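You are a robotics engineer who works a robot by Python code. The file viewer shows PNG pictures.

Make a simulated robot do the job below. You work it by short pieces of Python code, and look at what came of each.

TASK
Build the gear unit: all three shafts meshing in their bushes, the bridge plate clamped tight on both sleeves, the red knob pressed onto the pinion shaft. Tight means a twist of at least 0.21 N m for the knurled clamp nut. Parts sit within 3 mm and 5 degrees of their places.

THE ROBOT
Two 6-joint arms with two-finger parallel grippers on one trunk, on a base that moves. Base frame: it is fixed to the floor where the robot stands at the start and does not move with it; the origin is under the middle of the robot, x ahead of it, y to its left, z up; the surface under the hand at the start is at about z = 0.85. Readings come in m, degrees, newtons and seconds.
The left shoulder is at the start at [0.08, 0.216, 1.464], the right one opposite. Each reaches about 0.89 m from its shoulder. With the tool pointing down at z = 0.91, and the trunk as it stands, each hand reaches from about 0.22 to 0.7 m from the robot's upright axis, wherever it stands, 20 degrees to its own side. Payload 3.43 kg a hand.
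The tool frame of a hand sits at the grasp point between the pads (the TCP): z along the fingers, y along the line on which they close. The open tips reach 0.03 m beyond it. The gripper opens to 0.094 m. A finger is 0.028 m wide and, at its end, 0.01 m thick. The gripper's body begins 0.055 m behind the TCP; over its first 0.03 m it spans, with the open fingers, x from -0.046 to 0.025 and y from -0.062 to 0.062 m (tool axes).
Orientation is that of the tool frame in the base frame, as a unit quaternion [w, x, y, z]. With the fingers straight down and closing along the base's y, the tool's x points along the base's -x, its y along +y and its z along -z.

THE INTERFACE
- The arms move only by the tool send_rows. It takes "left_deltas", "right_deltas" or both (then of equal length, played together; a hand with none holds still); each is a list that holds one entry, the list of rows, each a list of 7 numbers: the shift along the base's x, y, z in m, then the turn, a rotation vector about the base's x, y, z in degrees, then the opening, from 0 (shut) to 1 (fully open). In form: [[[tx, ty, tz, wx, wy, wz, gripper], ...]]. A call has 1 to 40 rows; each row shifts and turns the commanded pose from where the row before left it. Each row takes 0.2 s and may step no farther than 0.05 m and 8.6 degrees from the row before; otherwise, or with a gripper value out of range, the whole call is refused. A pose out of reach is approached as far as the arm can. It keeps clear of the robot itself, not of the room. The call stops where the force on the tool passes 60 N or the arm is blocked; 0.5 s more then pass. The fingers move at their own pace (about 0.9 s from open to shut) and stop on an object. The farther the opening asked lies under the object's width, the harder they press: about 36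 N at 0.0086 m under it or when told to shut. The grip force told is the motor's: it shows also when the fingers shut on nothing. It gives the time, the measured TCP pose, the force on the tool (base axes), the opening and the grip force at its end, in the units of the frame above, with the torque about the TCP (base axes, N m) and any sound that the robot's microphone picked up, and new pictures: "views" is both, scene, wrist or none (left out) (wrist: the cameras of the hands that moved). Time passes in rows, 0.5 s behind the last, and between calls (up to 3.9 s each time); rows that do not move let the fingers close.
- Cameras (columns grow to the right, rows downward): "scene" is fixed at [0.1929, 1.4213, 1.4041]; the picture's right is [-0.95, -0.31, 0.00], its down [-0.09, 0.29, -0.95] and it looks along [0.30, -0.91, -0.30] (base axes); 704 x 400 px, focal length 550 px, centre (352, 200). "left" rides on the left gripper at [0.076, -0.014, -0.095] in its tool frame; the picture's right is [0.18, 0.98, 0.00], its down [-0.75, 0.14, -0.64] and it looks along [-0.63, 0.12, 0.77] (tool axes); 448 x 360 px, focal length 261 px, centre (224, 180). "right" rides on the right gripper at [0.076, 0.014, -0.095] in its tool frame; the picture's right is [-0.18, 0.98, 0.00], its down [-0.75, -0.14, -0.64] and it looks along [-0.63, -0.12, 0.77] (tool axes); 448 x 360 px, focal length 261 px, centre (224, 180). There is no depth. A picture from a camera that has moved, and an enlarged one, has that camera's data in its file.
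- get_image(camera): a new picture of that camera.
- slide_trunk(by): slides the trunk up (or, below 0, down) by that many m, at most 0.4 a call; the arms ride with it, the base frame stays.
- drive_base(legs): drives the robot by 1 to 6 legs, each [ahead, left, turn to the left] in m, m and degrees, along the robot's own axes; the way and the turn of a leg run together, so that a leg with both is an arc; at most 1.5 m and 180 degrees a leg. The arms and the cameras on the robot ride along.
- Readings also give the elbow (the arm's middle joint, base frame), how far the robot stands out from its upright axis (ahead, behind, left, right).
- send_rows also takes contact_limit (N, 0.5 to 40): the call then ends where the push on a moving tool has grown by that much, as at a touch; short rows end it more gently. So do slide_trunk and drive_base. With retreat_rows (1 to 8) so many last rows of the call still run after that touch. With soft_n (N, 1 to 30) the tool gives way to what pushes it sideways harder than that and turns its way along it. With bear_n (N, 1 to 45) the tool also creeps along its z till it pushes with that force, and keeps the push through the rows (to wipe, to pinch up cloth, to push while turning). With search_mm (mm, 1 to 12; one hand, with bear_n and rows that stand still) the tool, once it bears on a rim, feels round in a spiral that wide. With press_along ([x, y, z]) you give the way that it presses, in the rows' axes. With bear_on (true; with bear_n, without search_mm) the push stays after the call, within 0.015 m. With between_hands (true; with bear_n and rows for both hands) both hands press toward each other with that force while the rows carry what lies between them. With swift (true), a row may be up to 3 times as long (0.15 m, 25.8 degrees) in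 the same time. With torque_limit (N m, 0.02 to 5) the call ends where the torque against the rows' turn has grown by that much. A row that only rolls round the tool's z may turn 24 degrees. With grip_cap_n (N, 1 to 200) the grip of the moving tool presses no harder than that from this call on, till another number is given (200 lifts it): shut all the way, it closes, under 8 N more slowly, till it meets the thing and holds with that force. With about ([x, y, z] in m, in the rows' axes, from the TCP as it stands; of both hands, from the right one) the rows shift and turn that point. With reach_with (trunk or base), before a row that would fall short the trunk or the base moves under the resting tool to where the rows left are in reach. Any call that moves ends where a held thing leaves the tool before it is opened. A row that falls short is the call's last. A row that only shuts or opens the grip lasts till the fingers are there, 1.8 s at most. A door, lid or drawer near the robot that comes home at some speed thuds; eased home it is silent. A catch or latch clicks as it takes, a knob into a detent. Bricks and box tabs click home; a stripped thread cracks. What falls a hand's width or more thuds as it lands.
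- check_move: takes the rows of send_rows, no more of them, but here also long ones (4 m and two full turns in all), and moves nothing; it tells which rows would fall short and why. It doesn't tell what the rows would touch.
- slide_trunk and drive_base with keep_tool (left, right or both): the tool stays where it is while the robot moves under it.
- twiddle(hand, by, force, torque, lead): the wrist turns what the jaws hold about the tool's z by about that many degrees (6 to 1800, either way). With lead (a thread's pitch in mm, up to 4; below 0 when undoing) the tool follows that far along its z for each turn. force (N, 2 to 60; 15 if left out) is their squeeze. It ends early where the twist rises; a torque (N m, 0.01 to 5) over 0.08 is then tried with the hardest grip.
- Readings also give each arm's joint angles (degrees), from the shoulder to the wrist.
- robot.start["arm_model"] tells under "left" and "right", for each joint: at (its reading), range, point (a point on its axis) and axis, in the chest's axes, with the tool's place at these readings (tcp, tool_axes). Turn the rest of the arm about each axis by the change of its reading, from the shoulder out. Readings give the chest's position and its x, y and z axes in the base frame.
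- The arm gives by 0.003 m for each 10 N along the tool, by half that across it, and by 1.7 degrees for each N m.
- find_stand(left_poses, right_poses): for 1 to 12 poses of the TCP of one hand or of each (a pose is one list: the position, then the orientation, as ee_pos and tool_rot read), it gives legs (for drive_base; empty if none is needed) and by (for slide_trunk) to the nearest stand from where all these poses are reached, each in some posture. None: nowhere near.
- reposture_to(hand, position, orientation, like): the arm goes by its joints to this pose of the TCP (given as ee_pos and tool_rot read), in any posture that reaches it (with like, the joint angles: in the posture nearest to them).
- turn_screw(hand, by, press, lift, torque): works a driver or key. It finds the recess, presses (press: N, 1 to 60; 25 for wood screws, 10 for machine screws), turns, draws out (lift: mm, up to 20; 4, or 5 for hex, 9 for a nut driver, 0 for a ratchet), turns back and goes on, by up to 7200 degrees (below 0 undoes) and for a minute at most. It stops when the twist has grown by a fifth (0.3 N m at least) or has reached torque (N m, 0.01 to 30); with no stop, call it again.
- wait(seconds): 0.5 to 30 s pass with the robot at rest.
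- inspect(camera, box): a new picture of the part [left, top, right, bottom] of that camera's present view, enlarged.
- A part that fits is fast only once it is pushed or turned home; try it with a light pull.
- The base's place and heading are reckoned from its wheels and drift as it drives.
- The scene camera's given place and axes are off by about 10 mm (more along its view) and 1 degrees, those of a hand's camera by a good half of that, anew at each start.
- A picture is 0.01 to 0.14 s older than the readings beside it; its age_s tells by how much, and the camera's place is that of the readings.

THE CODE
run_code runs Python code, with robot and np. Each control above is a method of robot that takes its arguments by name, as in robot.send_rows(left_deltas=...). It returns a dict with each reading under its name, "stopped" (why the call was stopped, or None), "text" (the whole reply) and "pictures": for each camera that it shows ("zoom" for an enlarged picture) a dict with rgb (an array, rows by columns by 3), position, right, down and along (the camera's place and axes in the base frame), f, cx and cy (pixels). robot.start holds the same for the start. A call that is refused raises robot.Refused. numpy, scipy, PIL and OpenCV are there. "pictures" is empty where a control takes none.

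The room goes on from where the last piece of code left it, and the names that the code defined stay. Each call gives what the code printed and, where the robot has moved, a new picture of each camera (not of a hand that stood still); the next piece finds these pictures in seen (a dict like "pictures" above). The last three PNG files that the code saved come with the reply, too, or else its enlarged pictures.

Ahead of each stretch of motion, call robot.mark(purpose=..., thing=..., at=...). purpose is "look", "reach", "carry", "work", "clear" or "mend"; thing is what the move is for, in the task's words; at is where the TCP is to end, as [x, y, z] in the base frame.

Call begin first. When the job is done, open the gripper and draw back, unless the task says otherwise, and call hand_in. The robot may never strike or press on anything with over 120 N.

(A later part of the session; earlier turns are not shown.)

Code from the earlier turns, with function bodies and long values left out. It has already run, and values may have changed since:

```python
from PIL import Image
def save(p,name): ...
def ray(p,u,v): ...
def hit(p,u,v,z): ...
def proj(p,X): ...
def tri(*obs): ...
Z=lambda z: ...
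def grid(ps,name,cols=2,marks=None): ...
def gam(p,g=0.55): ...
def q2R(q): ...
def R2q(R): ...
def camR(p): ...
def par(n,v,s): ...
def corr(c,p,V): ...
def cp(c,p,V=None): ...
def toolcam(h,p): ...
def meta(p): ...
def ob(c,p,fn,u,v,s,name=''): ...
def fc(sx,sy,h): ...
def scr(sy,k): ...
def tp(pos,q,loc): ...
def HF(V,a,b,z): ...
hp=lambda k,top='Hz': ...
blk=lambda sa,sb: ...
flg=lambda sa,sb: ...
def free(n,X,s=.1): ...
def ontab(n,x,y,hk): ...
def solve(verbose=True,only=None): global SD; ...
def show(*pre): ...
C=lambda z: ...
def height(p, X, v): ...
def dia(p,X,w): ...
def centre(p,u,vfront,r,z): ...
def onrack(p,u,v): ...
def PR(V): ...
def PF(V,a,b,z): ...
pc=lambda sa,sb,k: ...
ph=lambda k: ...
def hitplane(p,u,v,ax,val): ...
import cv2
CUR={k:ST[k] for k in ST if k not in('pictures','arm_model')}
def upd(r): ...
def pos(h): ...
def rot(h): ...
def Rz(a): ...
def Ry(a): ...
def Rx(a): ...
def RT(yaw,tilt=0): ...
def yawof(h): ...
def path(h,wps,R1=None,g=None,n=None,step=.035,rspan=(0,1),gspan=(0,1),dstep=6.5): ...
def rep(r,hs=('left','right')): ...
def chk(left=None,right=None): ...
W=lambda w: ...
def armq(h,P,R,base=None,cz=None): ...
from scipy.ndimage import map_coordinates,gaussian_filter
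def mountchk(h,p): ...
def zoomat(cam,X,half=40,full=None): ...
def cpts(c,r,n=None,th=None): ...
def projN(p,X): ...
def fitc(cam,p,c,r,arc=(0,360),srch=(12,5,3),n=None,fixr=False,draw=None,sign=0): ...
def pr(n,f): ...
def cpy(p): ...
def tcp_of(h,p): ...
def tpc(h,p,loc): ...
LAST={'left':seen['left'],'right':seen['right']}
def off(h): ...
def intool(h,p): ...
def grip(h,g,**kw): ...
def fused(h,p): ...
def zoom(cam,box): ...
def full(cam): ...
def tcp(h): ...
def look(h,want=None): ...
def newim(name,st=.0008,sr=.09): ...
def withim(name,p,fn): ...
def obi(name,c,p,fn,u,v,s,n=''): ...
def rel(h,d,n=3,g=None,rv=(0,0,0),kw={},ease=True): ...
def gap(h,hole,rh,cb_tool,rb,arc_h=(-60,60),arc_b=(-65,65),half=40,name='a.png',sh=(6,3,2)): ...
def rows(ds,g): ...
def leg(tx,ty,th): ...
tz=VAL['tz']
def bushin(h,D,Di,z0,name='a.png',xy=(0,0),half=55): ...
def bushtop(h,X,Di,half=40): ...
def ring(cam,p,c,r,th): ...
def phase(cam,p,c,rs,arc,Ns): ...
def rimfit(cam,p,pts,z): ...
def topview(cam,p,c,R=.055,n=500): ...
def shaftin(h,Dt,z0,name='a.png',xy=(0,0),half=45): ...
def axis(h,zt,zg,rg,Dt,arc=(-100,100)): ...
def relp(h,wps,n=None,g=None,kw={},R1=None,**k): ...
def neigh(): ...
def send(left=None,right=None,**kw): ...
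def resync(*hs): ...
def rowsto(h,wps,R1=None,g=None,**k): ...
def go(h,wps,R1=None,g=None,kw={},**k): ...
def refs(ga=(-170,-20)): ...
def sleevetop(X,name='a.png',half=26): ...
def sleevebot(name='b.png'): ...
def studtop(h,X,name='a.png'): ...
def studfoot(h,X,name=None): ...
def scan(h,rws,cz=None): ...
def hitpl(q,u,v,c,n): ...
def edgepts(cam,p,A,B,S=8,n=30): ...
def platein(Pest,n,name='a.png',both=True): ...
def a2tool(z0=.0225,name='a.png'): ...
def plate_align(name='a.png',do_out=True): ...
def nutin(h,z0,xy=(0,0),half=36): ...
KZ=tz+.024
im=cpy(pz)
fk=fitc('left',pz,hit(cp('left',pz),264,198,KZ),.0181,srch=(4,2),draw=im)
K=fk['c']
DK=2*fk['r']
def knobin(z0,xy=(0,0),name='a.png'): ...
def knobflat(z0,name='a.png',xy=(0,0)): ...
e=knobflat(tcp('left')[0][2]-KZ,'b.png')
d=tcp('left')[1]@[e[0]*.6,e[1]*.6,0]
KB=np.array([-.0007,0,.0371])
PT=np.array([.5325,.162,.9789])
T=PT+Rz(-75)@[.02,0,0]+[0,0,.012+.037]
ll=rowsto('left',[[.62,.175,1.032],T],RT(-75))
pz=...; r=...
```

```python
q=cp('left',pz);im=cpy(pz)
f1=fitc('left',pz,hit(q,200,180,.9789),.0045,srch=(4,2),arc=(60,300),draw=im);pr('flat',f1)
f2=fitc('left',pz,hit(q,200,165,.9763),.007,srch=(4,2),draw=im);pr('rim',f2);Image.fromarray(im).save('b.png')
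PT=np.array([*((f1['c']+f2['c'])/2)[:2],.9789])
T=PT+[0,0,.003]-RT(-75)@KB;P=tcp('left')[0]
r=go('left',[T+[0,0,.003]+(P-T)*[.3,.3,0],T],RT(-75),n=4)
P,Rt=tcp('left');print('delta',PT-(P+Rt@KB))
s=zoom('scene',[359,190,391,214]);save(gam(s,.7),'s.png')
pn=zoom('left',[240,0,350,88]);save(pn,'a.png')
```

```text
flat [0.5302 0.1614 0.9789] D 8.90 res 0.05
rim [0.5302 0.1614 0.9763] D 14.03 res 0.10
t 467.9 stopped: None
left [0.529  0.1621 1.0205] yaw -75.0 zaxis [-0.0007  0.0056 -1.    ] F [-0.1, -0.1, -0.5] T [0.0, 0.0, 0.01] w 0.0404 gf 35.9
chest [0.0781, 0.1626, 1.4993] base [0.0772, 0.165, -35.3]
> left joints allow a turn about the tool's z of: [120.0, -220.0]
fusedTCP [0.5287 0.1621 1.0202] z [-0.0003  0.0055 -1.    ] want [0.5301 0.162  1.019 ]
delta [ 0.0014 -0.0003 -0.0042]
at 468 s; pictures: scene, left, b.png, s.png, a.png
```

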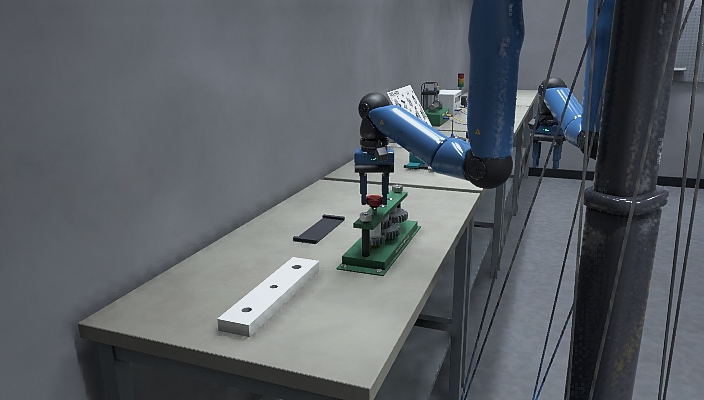

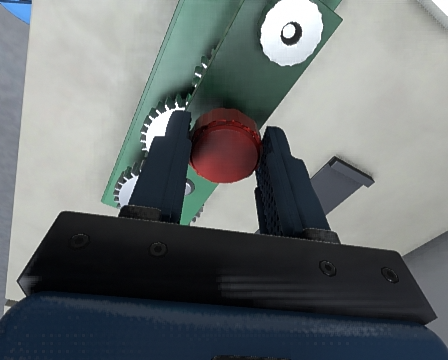

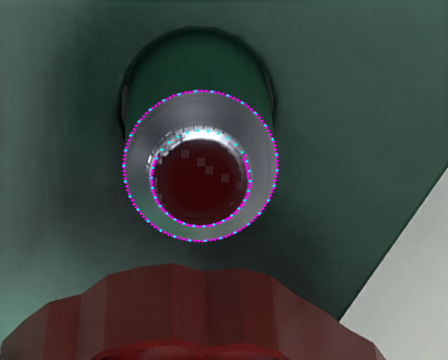

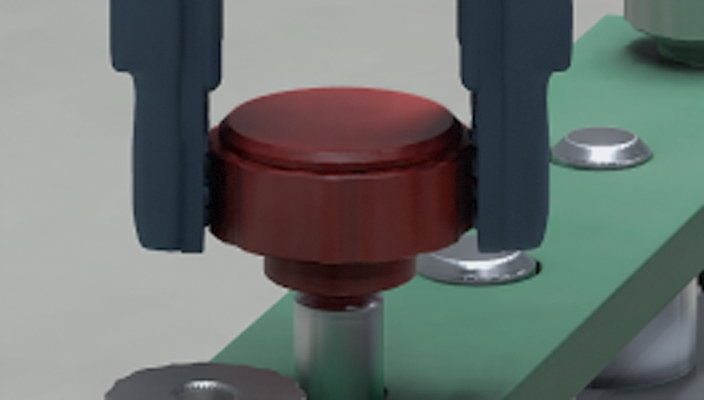

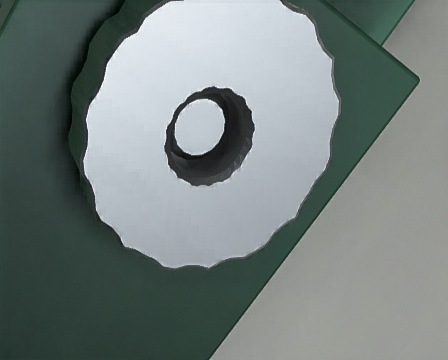

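```python
fs=fitc('left',pn,hit(cp('left',pn),199,127,.9761),.003,srch=(3,2),fixr=True);pr('stud1',fs)
pin2=fs['c']+[-.0042,-.0628,0];dd=pin2-(P+Rt@KB);print(dd)
d=np.array([.0003,float(np.clip((dd[1]-.0003)/2,-.001,.001)),-.0015]);print(d)
robot.mark(purpose='work',thing='red knob',at=[.530,.162,1.0])
r=send(left=rows([d]+[[0,0,-.0015]]*13,0),contact_limit=6);P,Rt=tcp('left');print('bottom',P+Rt@KB)
s=zoom('scene',[359,194,391,218]);save(gam(s,.7),'s.png')
```

```text
stud1 [0.5336 0.2235 0.9761] D 6.00 res 0.21
[ 0.0005 -0.001  -0.007 ]
[ 0.0003 -0.0006 -0.0015]
t 471.5 stopped: stopped in row 14 (left hand): the force on the tool changed by as much as was asked; the commanded pose now lies on the row's line, as far along as the tool got
left [0.5289 0.1627 1.0017] yaw -75.0 zaxis [ 0.0012  0.0016 -1.    ] F [-0.5, 2.1, 1.1] T [0.18, 0.07, -0.01] w 0.0404 gf 35.3
chest [0.078, 0.1631, 1.4993] base [0.0772, 0.165, -35.3]
> left joints allow a turn about the tool's z of: [120.0, -220.0]
> heard: snap
> stopped in row 14 (left hand): the force on the tool changed by as much as was asked; the commanded pose now lies on the row's line, as far along as the tool got
bottom [0.5291 0.1616 0.9648]
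at 471 s; pictures: scene, left, s.png
```

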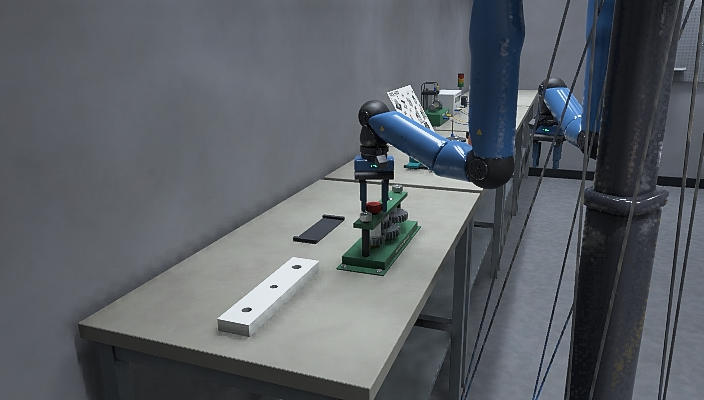

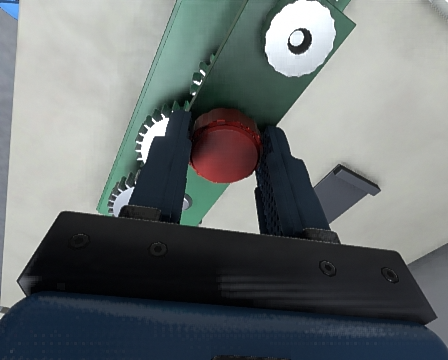

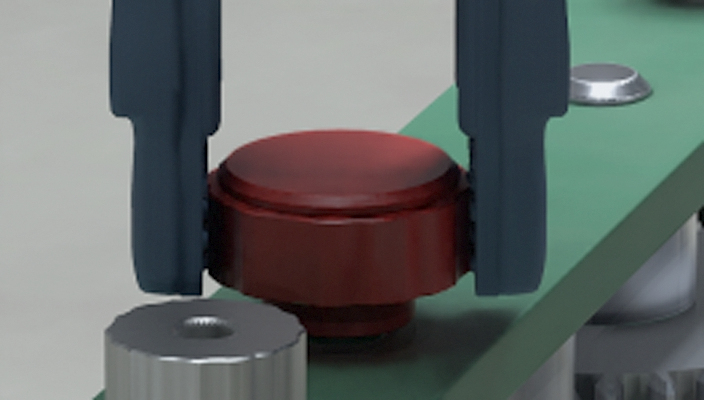

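```python
z0=tcp('left')[0][2]
r=send(left=rows([[0,0,-.0015]]*6,0),contact_limit=20);P,Rt=tcp('left');print('bottom',P+Rt@KB,P[2]-z0)
s=zoom('scene',[359,194,391,218]);save(gam(s,.7),'s.png')
```

```text
t 473.3 stopped: stopped in row 6 (left hand): the force on the tool changed by as much as was asked; the commanded pose now lies on the row's line, as far along as the tool got
left [0.5292 0.1626 1.0023] yaw -75.0 zaxis [ 0.0056  0.0007 -1.    ] F [1.3, 3.9, 1.5] T [0.04, 0.04, -0.02] w 0.0404 gf 35.3
chest [0.0777, 0.1637, 1.4992] base [0.0772, 0.1649, -35.3]
> left joints allow a turn about the tool's z of: [120.0, -220.0]
> stopped in row 6 (left hand): the force on the tool changed by as much as was asked; the commanded pose now lies on the row's line, as far along as the tool got
bottom [0.5294 0.162  0.9653] 0.0005756937602683365
at 473 s; pictures: scene, s.png
```

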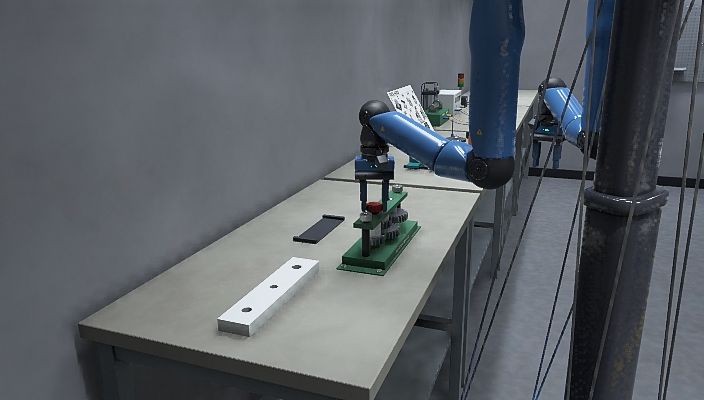

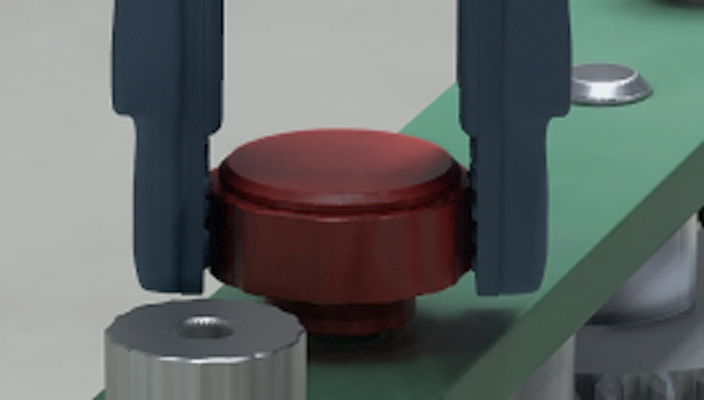

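```python
s0=zoom('scene',[357,196,405,256])
r=send(left=rows([[0,0,.0013],[0,0,.0013],[0,0,0],[0,0,0]],0));P,Rt=tcp('left');print('bottom',P+Rt@KB)
s1=zoom('scene',[357,196,405,256]);grid([gam(s0,.7),gam(s1,.7)],'s.png',2)
```

```text
t 474.1 stopped: None
left [0.5299 0.1628 1.003 ] yaw -74.9 zaxis [ 0.0012  0.0016 -1.    ] F [2.1, 4.2, -3.4] T [0.08, -0.1, -0.02] w 0.0404 gf 36.2
chest [0.0786, 0.1634, 1.499] base [0.0772, 0.165, -35.3]
> left joints allow a turn about the tool's z of: [120.0, -220.0]
bottom [0.5301 0.1615 0.9659]
at 474 s; pictures: scene, s.png
```

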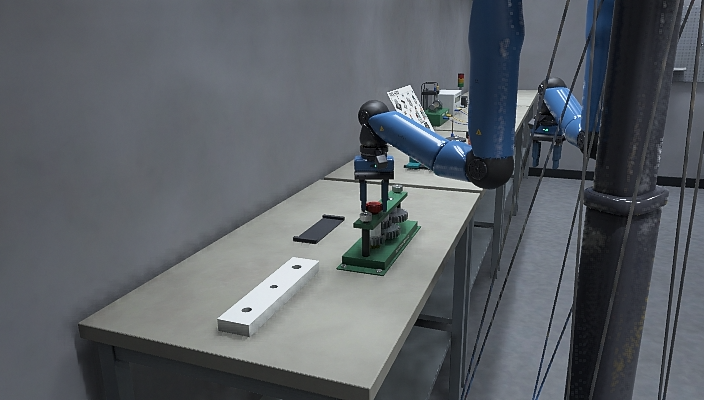

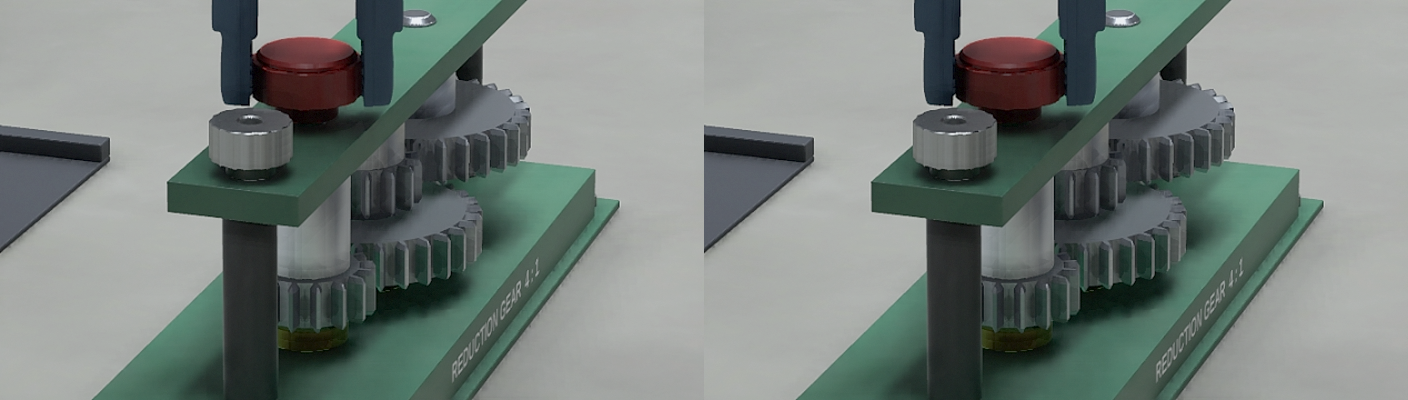

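```python
s0=zoom('scene',[357,196,405,256])
r=send(left=rows([[0,0,.001],[0,0,.001],[0,0,0],[0,0,0]],0));P,Rt=tcp('left');print('bottom',P+Rt@KB)
s1=zoom('scene',[357,196,405,256]);grid([gam(s0,.7),gam(s1,.7)],'s.png',2)
def shift(a,b,box):
    A=a['rgb'].astype(np.float32).mean(2)[box[1]:box[3],box[0]:box[2]];B=b['rgb'].astype(np.float32).mean(2)[box[1]:box[3],box[0]:box[2]]
    Wm=np.eye(2,3,dtype=np.float32);_,Wm=cv2.findTransformECC(A,B,Wm,cv2.MOTION_TRANSLATION);return Wm[:,2]/(a['f']/1.37)*1000
print('knob mm',shift(s0,s1,(265,30,350,100)),'pinion mm',shift(s0,s1,(282,265,345,325)))
```

```text
t 475.0 stopped: None
left [0.5302 0.1612 1.0033] yaw -74.9 zaxis [-0.0004  0.0028 -1.    ] F [1.9, 3.0, -7.0] T [0.07, -0.07, -0.01] w 0.0404 gf 35.6
chest [0.0788, 0.1633, 1.499] base [0.0772, 0.165, -35.3]
> left joints allow a turn about the tool's z of: [120.0, -220.0]
bottom [0.5297 0.1613 0.9665]
knob mm [ 0.5456 -0.439 ] pinion mm [ 0.6062 -0.4208]
at 475 s; pictures: scene, s.png
```

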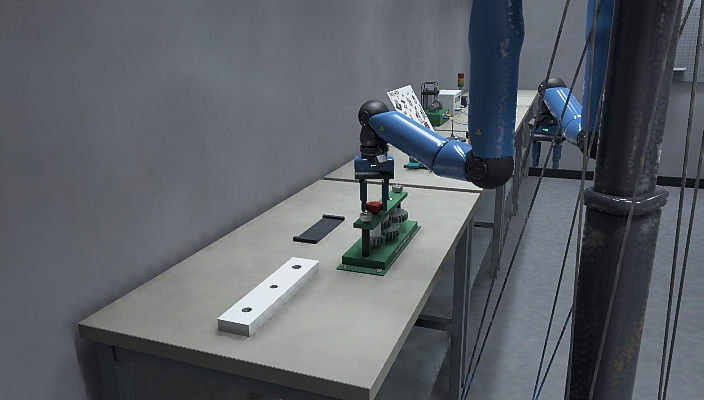

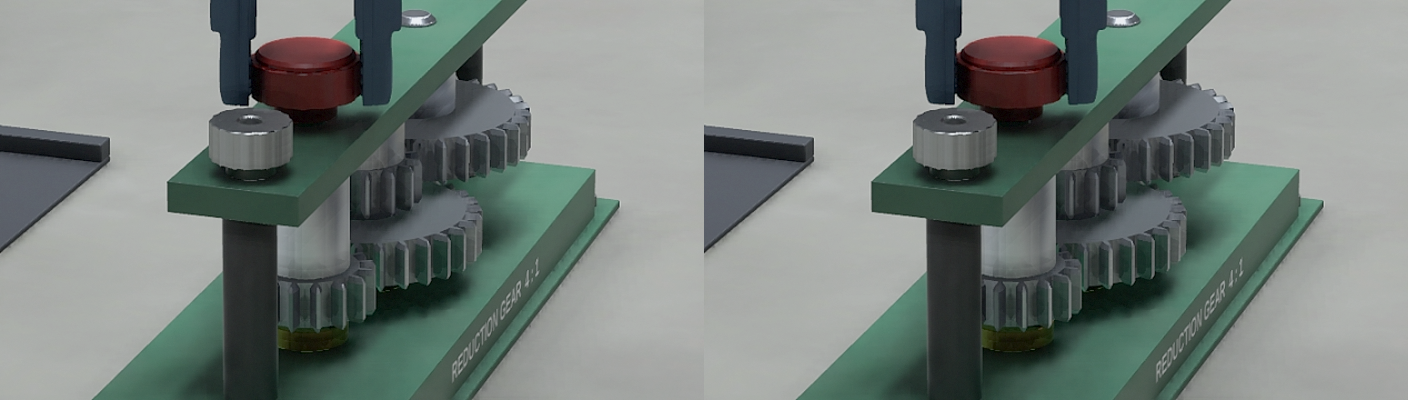

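```python
robot.mark(purpose='clear',thing='red knob',at=[.60,.42,1.03])
r=send(left=rows([[0,0,-.003]],0)+rows([[0,0,0]],W(.066)))
ll=rowsto('left',[[.532,.162,1.026],[.575,.22,1.033],[.60,.42,1.033]],RT(-60),1.0,n=11,rspan=(.3,1),gspan=(.4,1));r=chk(ll)
if r['text'].startswith('every'): r=send(ll)
s=zoom('scene',[330,175,440,280]);save(gam(s,.8),'s.png')
s=zoom('scene',[352,180,416,232]);save(gam(s,.8),'a.png')
s=zoom('scene',[170,165,480,345]);save(gam(s,.8),'b.png')
```

```text
t 475.9 stopped: None
left [0.5296 0.16   1.0036] yaw -75.4 zaxis [ 0.0028  0.0004 -1.    ] F [0.4, -0.5, -0.6] T [0.0, 0.0, 0.0] w 0.0659 gf 0.1
chest [0.0786, 0.1626, 1.4999] base [0.0771, 0.1649, -35.3]
> left joints allow a turn about the tool's z of: [120.0, -220.0]
every row is in reach
t 478.7 stopped: None
left [0.5995 0.4209 1.0326] yaw -60.5 zaxis [-0.0047 -0.0042 -1.    ] F [-1.0, 0.4, -0.6] T [0.03, 0.0, 0.01] w 0.0917 gf 0.1
chest [0.0784, 0.1629, 1.4998] base [0.0772, 0.165, -35.3]
> left joints allow a turn about the tool's z of: [90.0, -250.0]
at 479 s; pictures: scene, left, s.png, a.png, b.png
```

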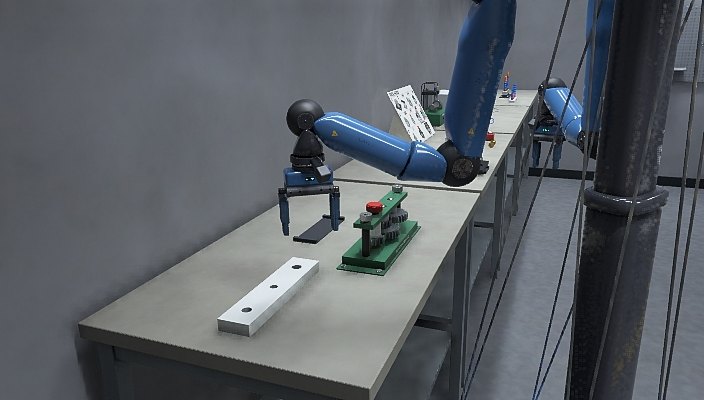

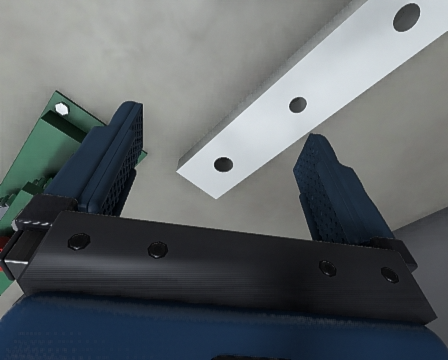

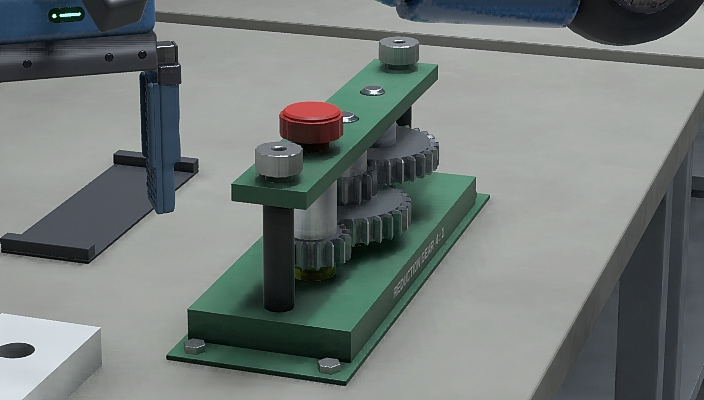

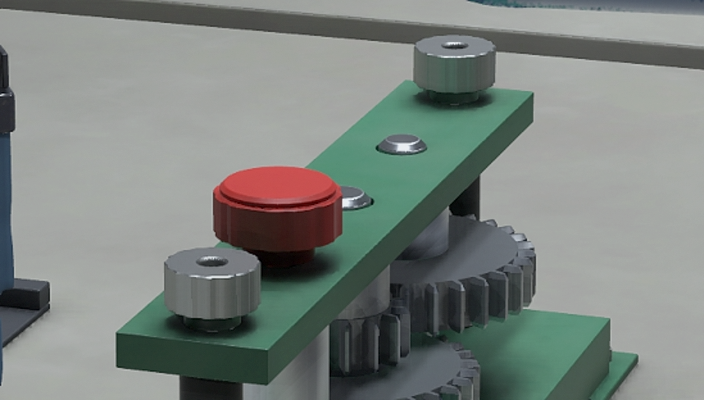

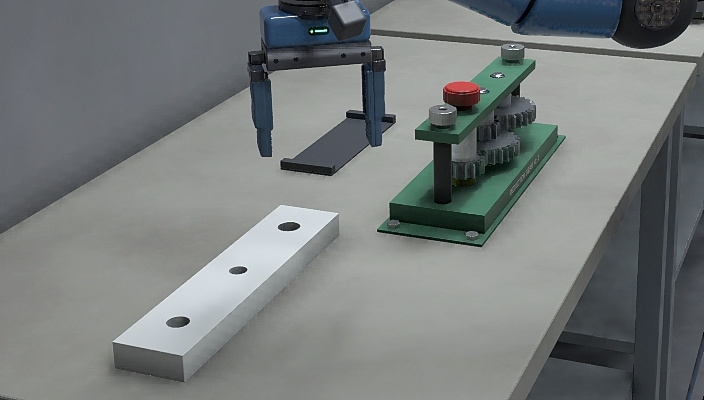

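Request:
hand_in()

```text
Handed in.
```

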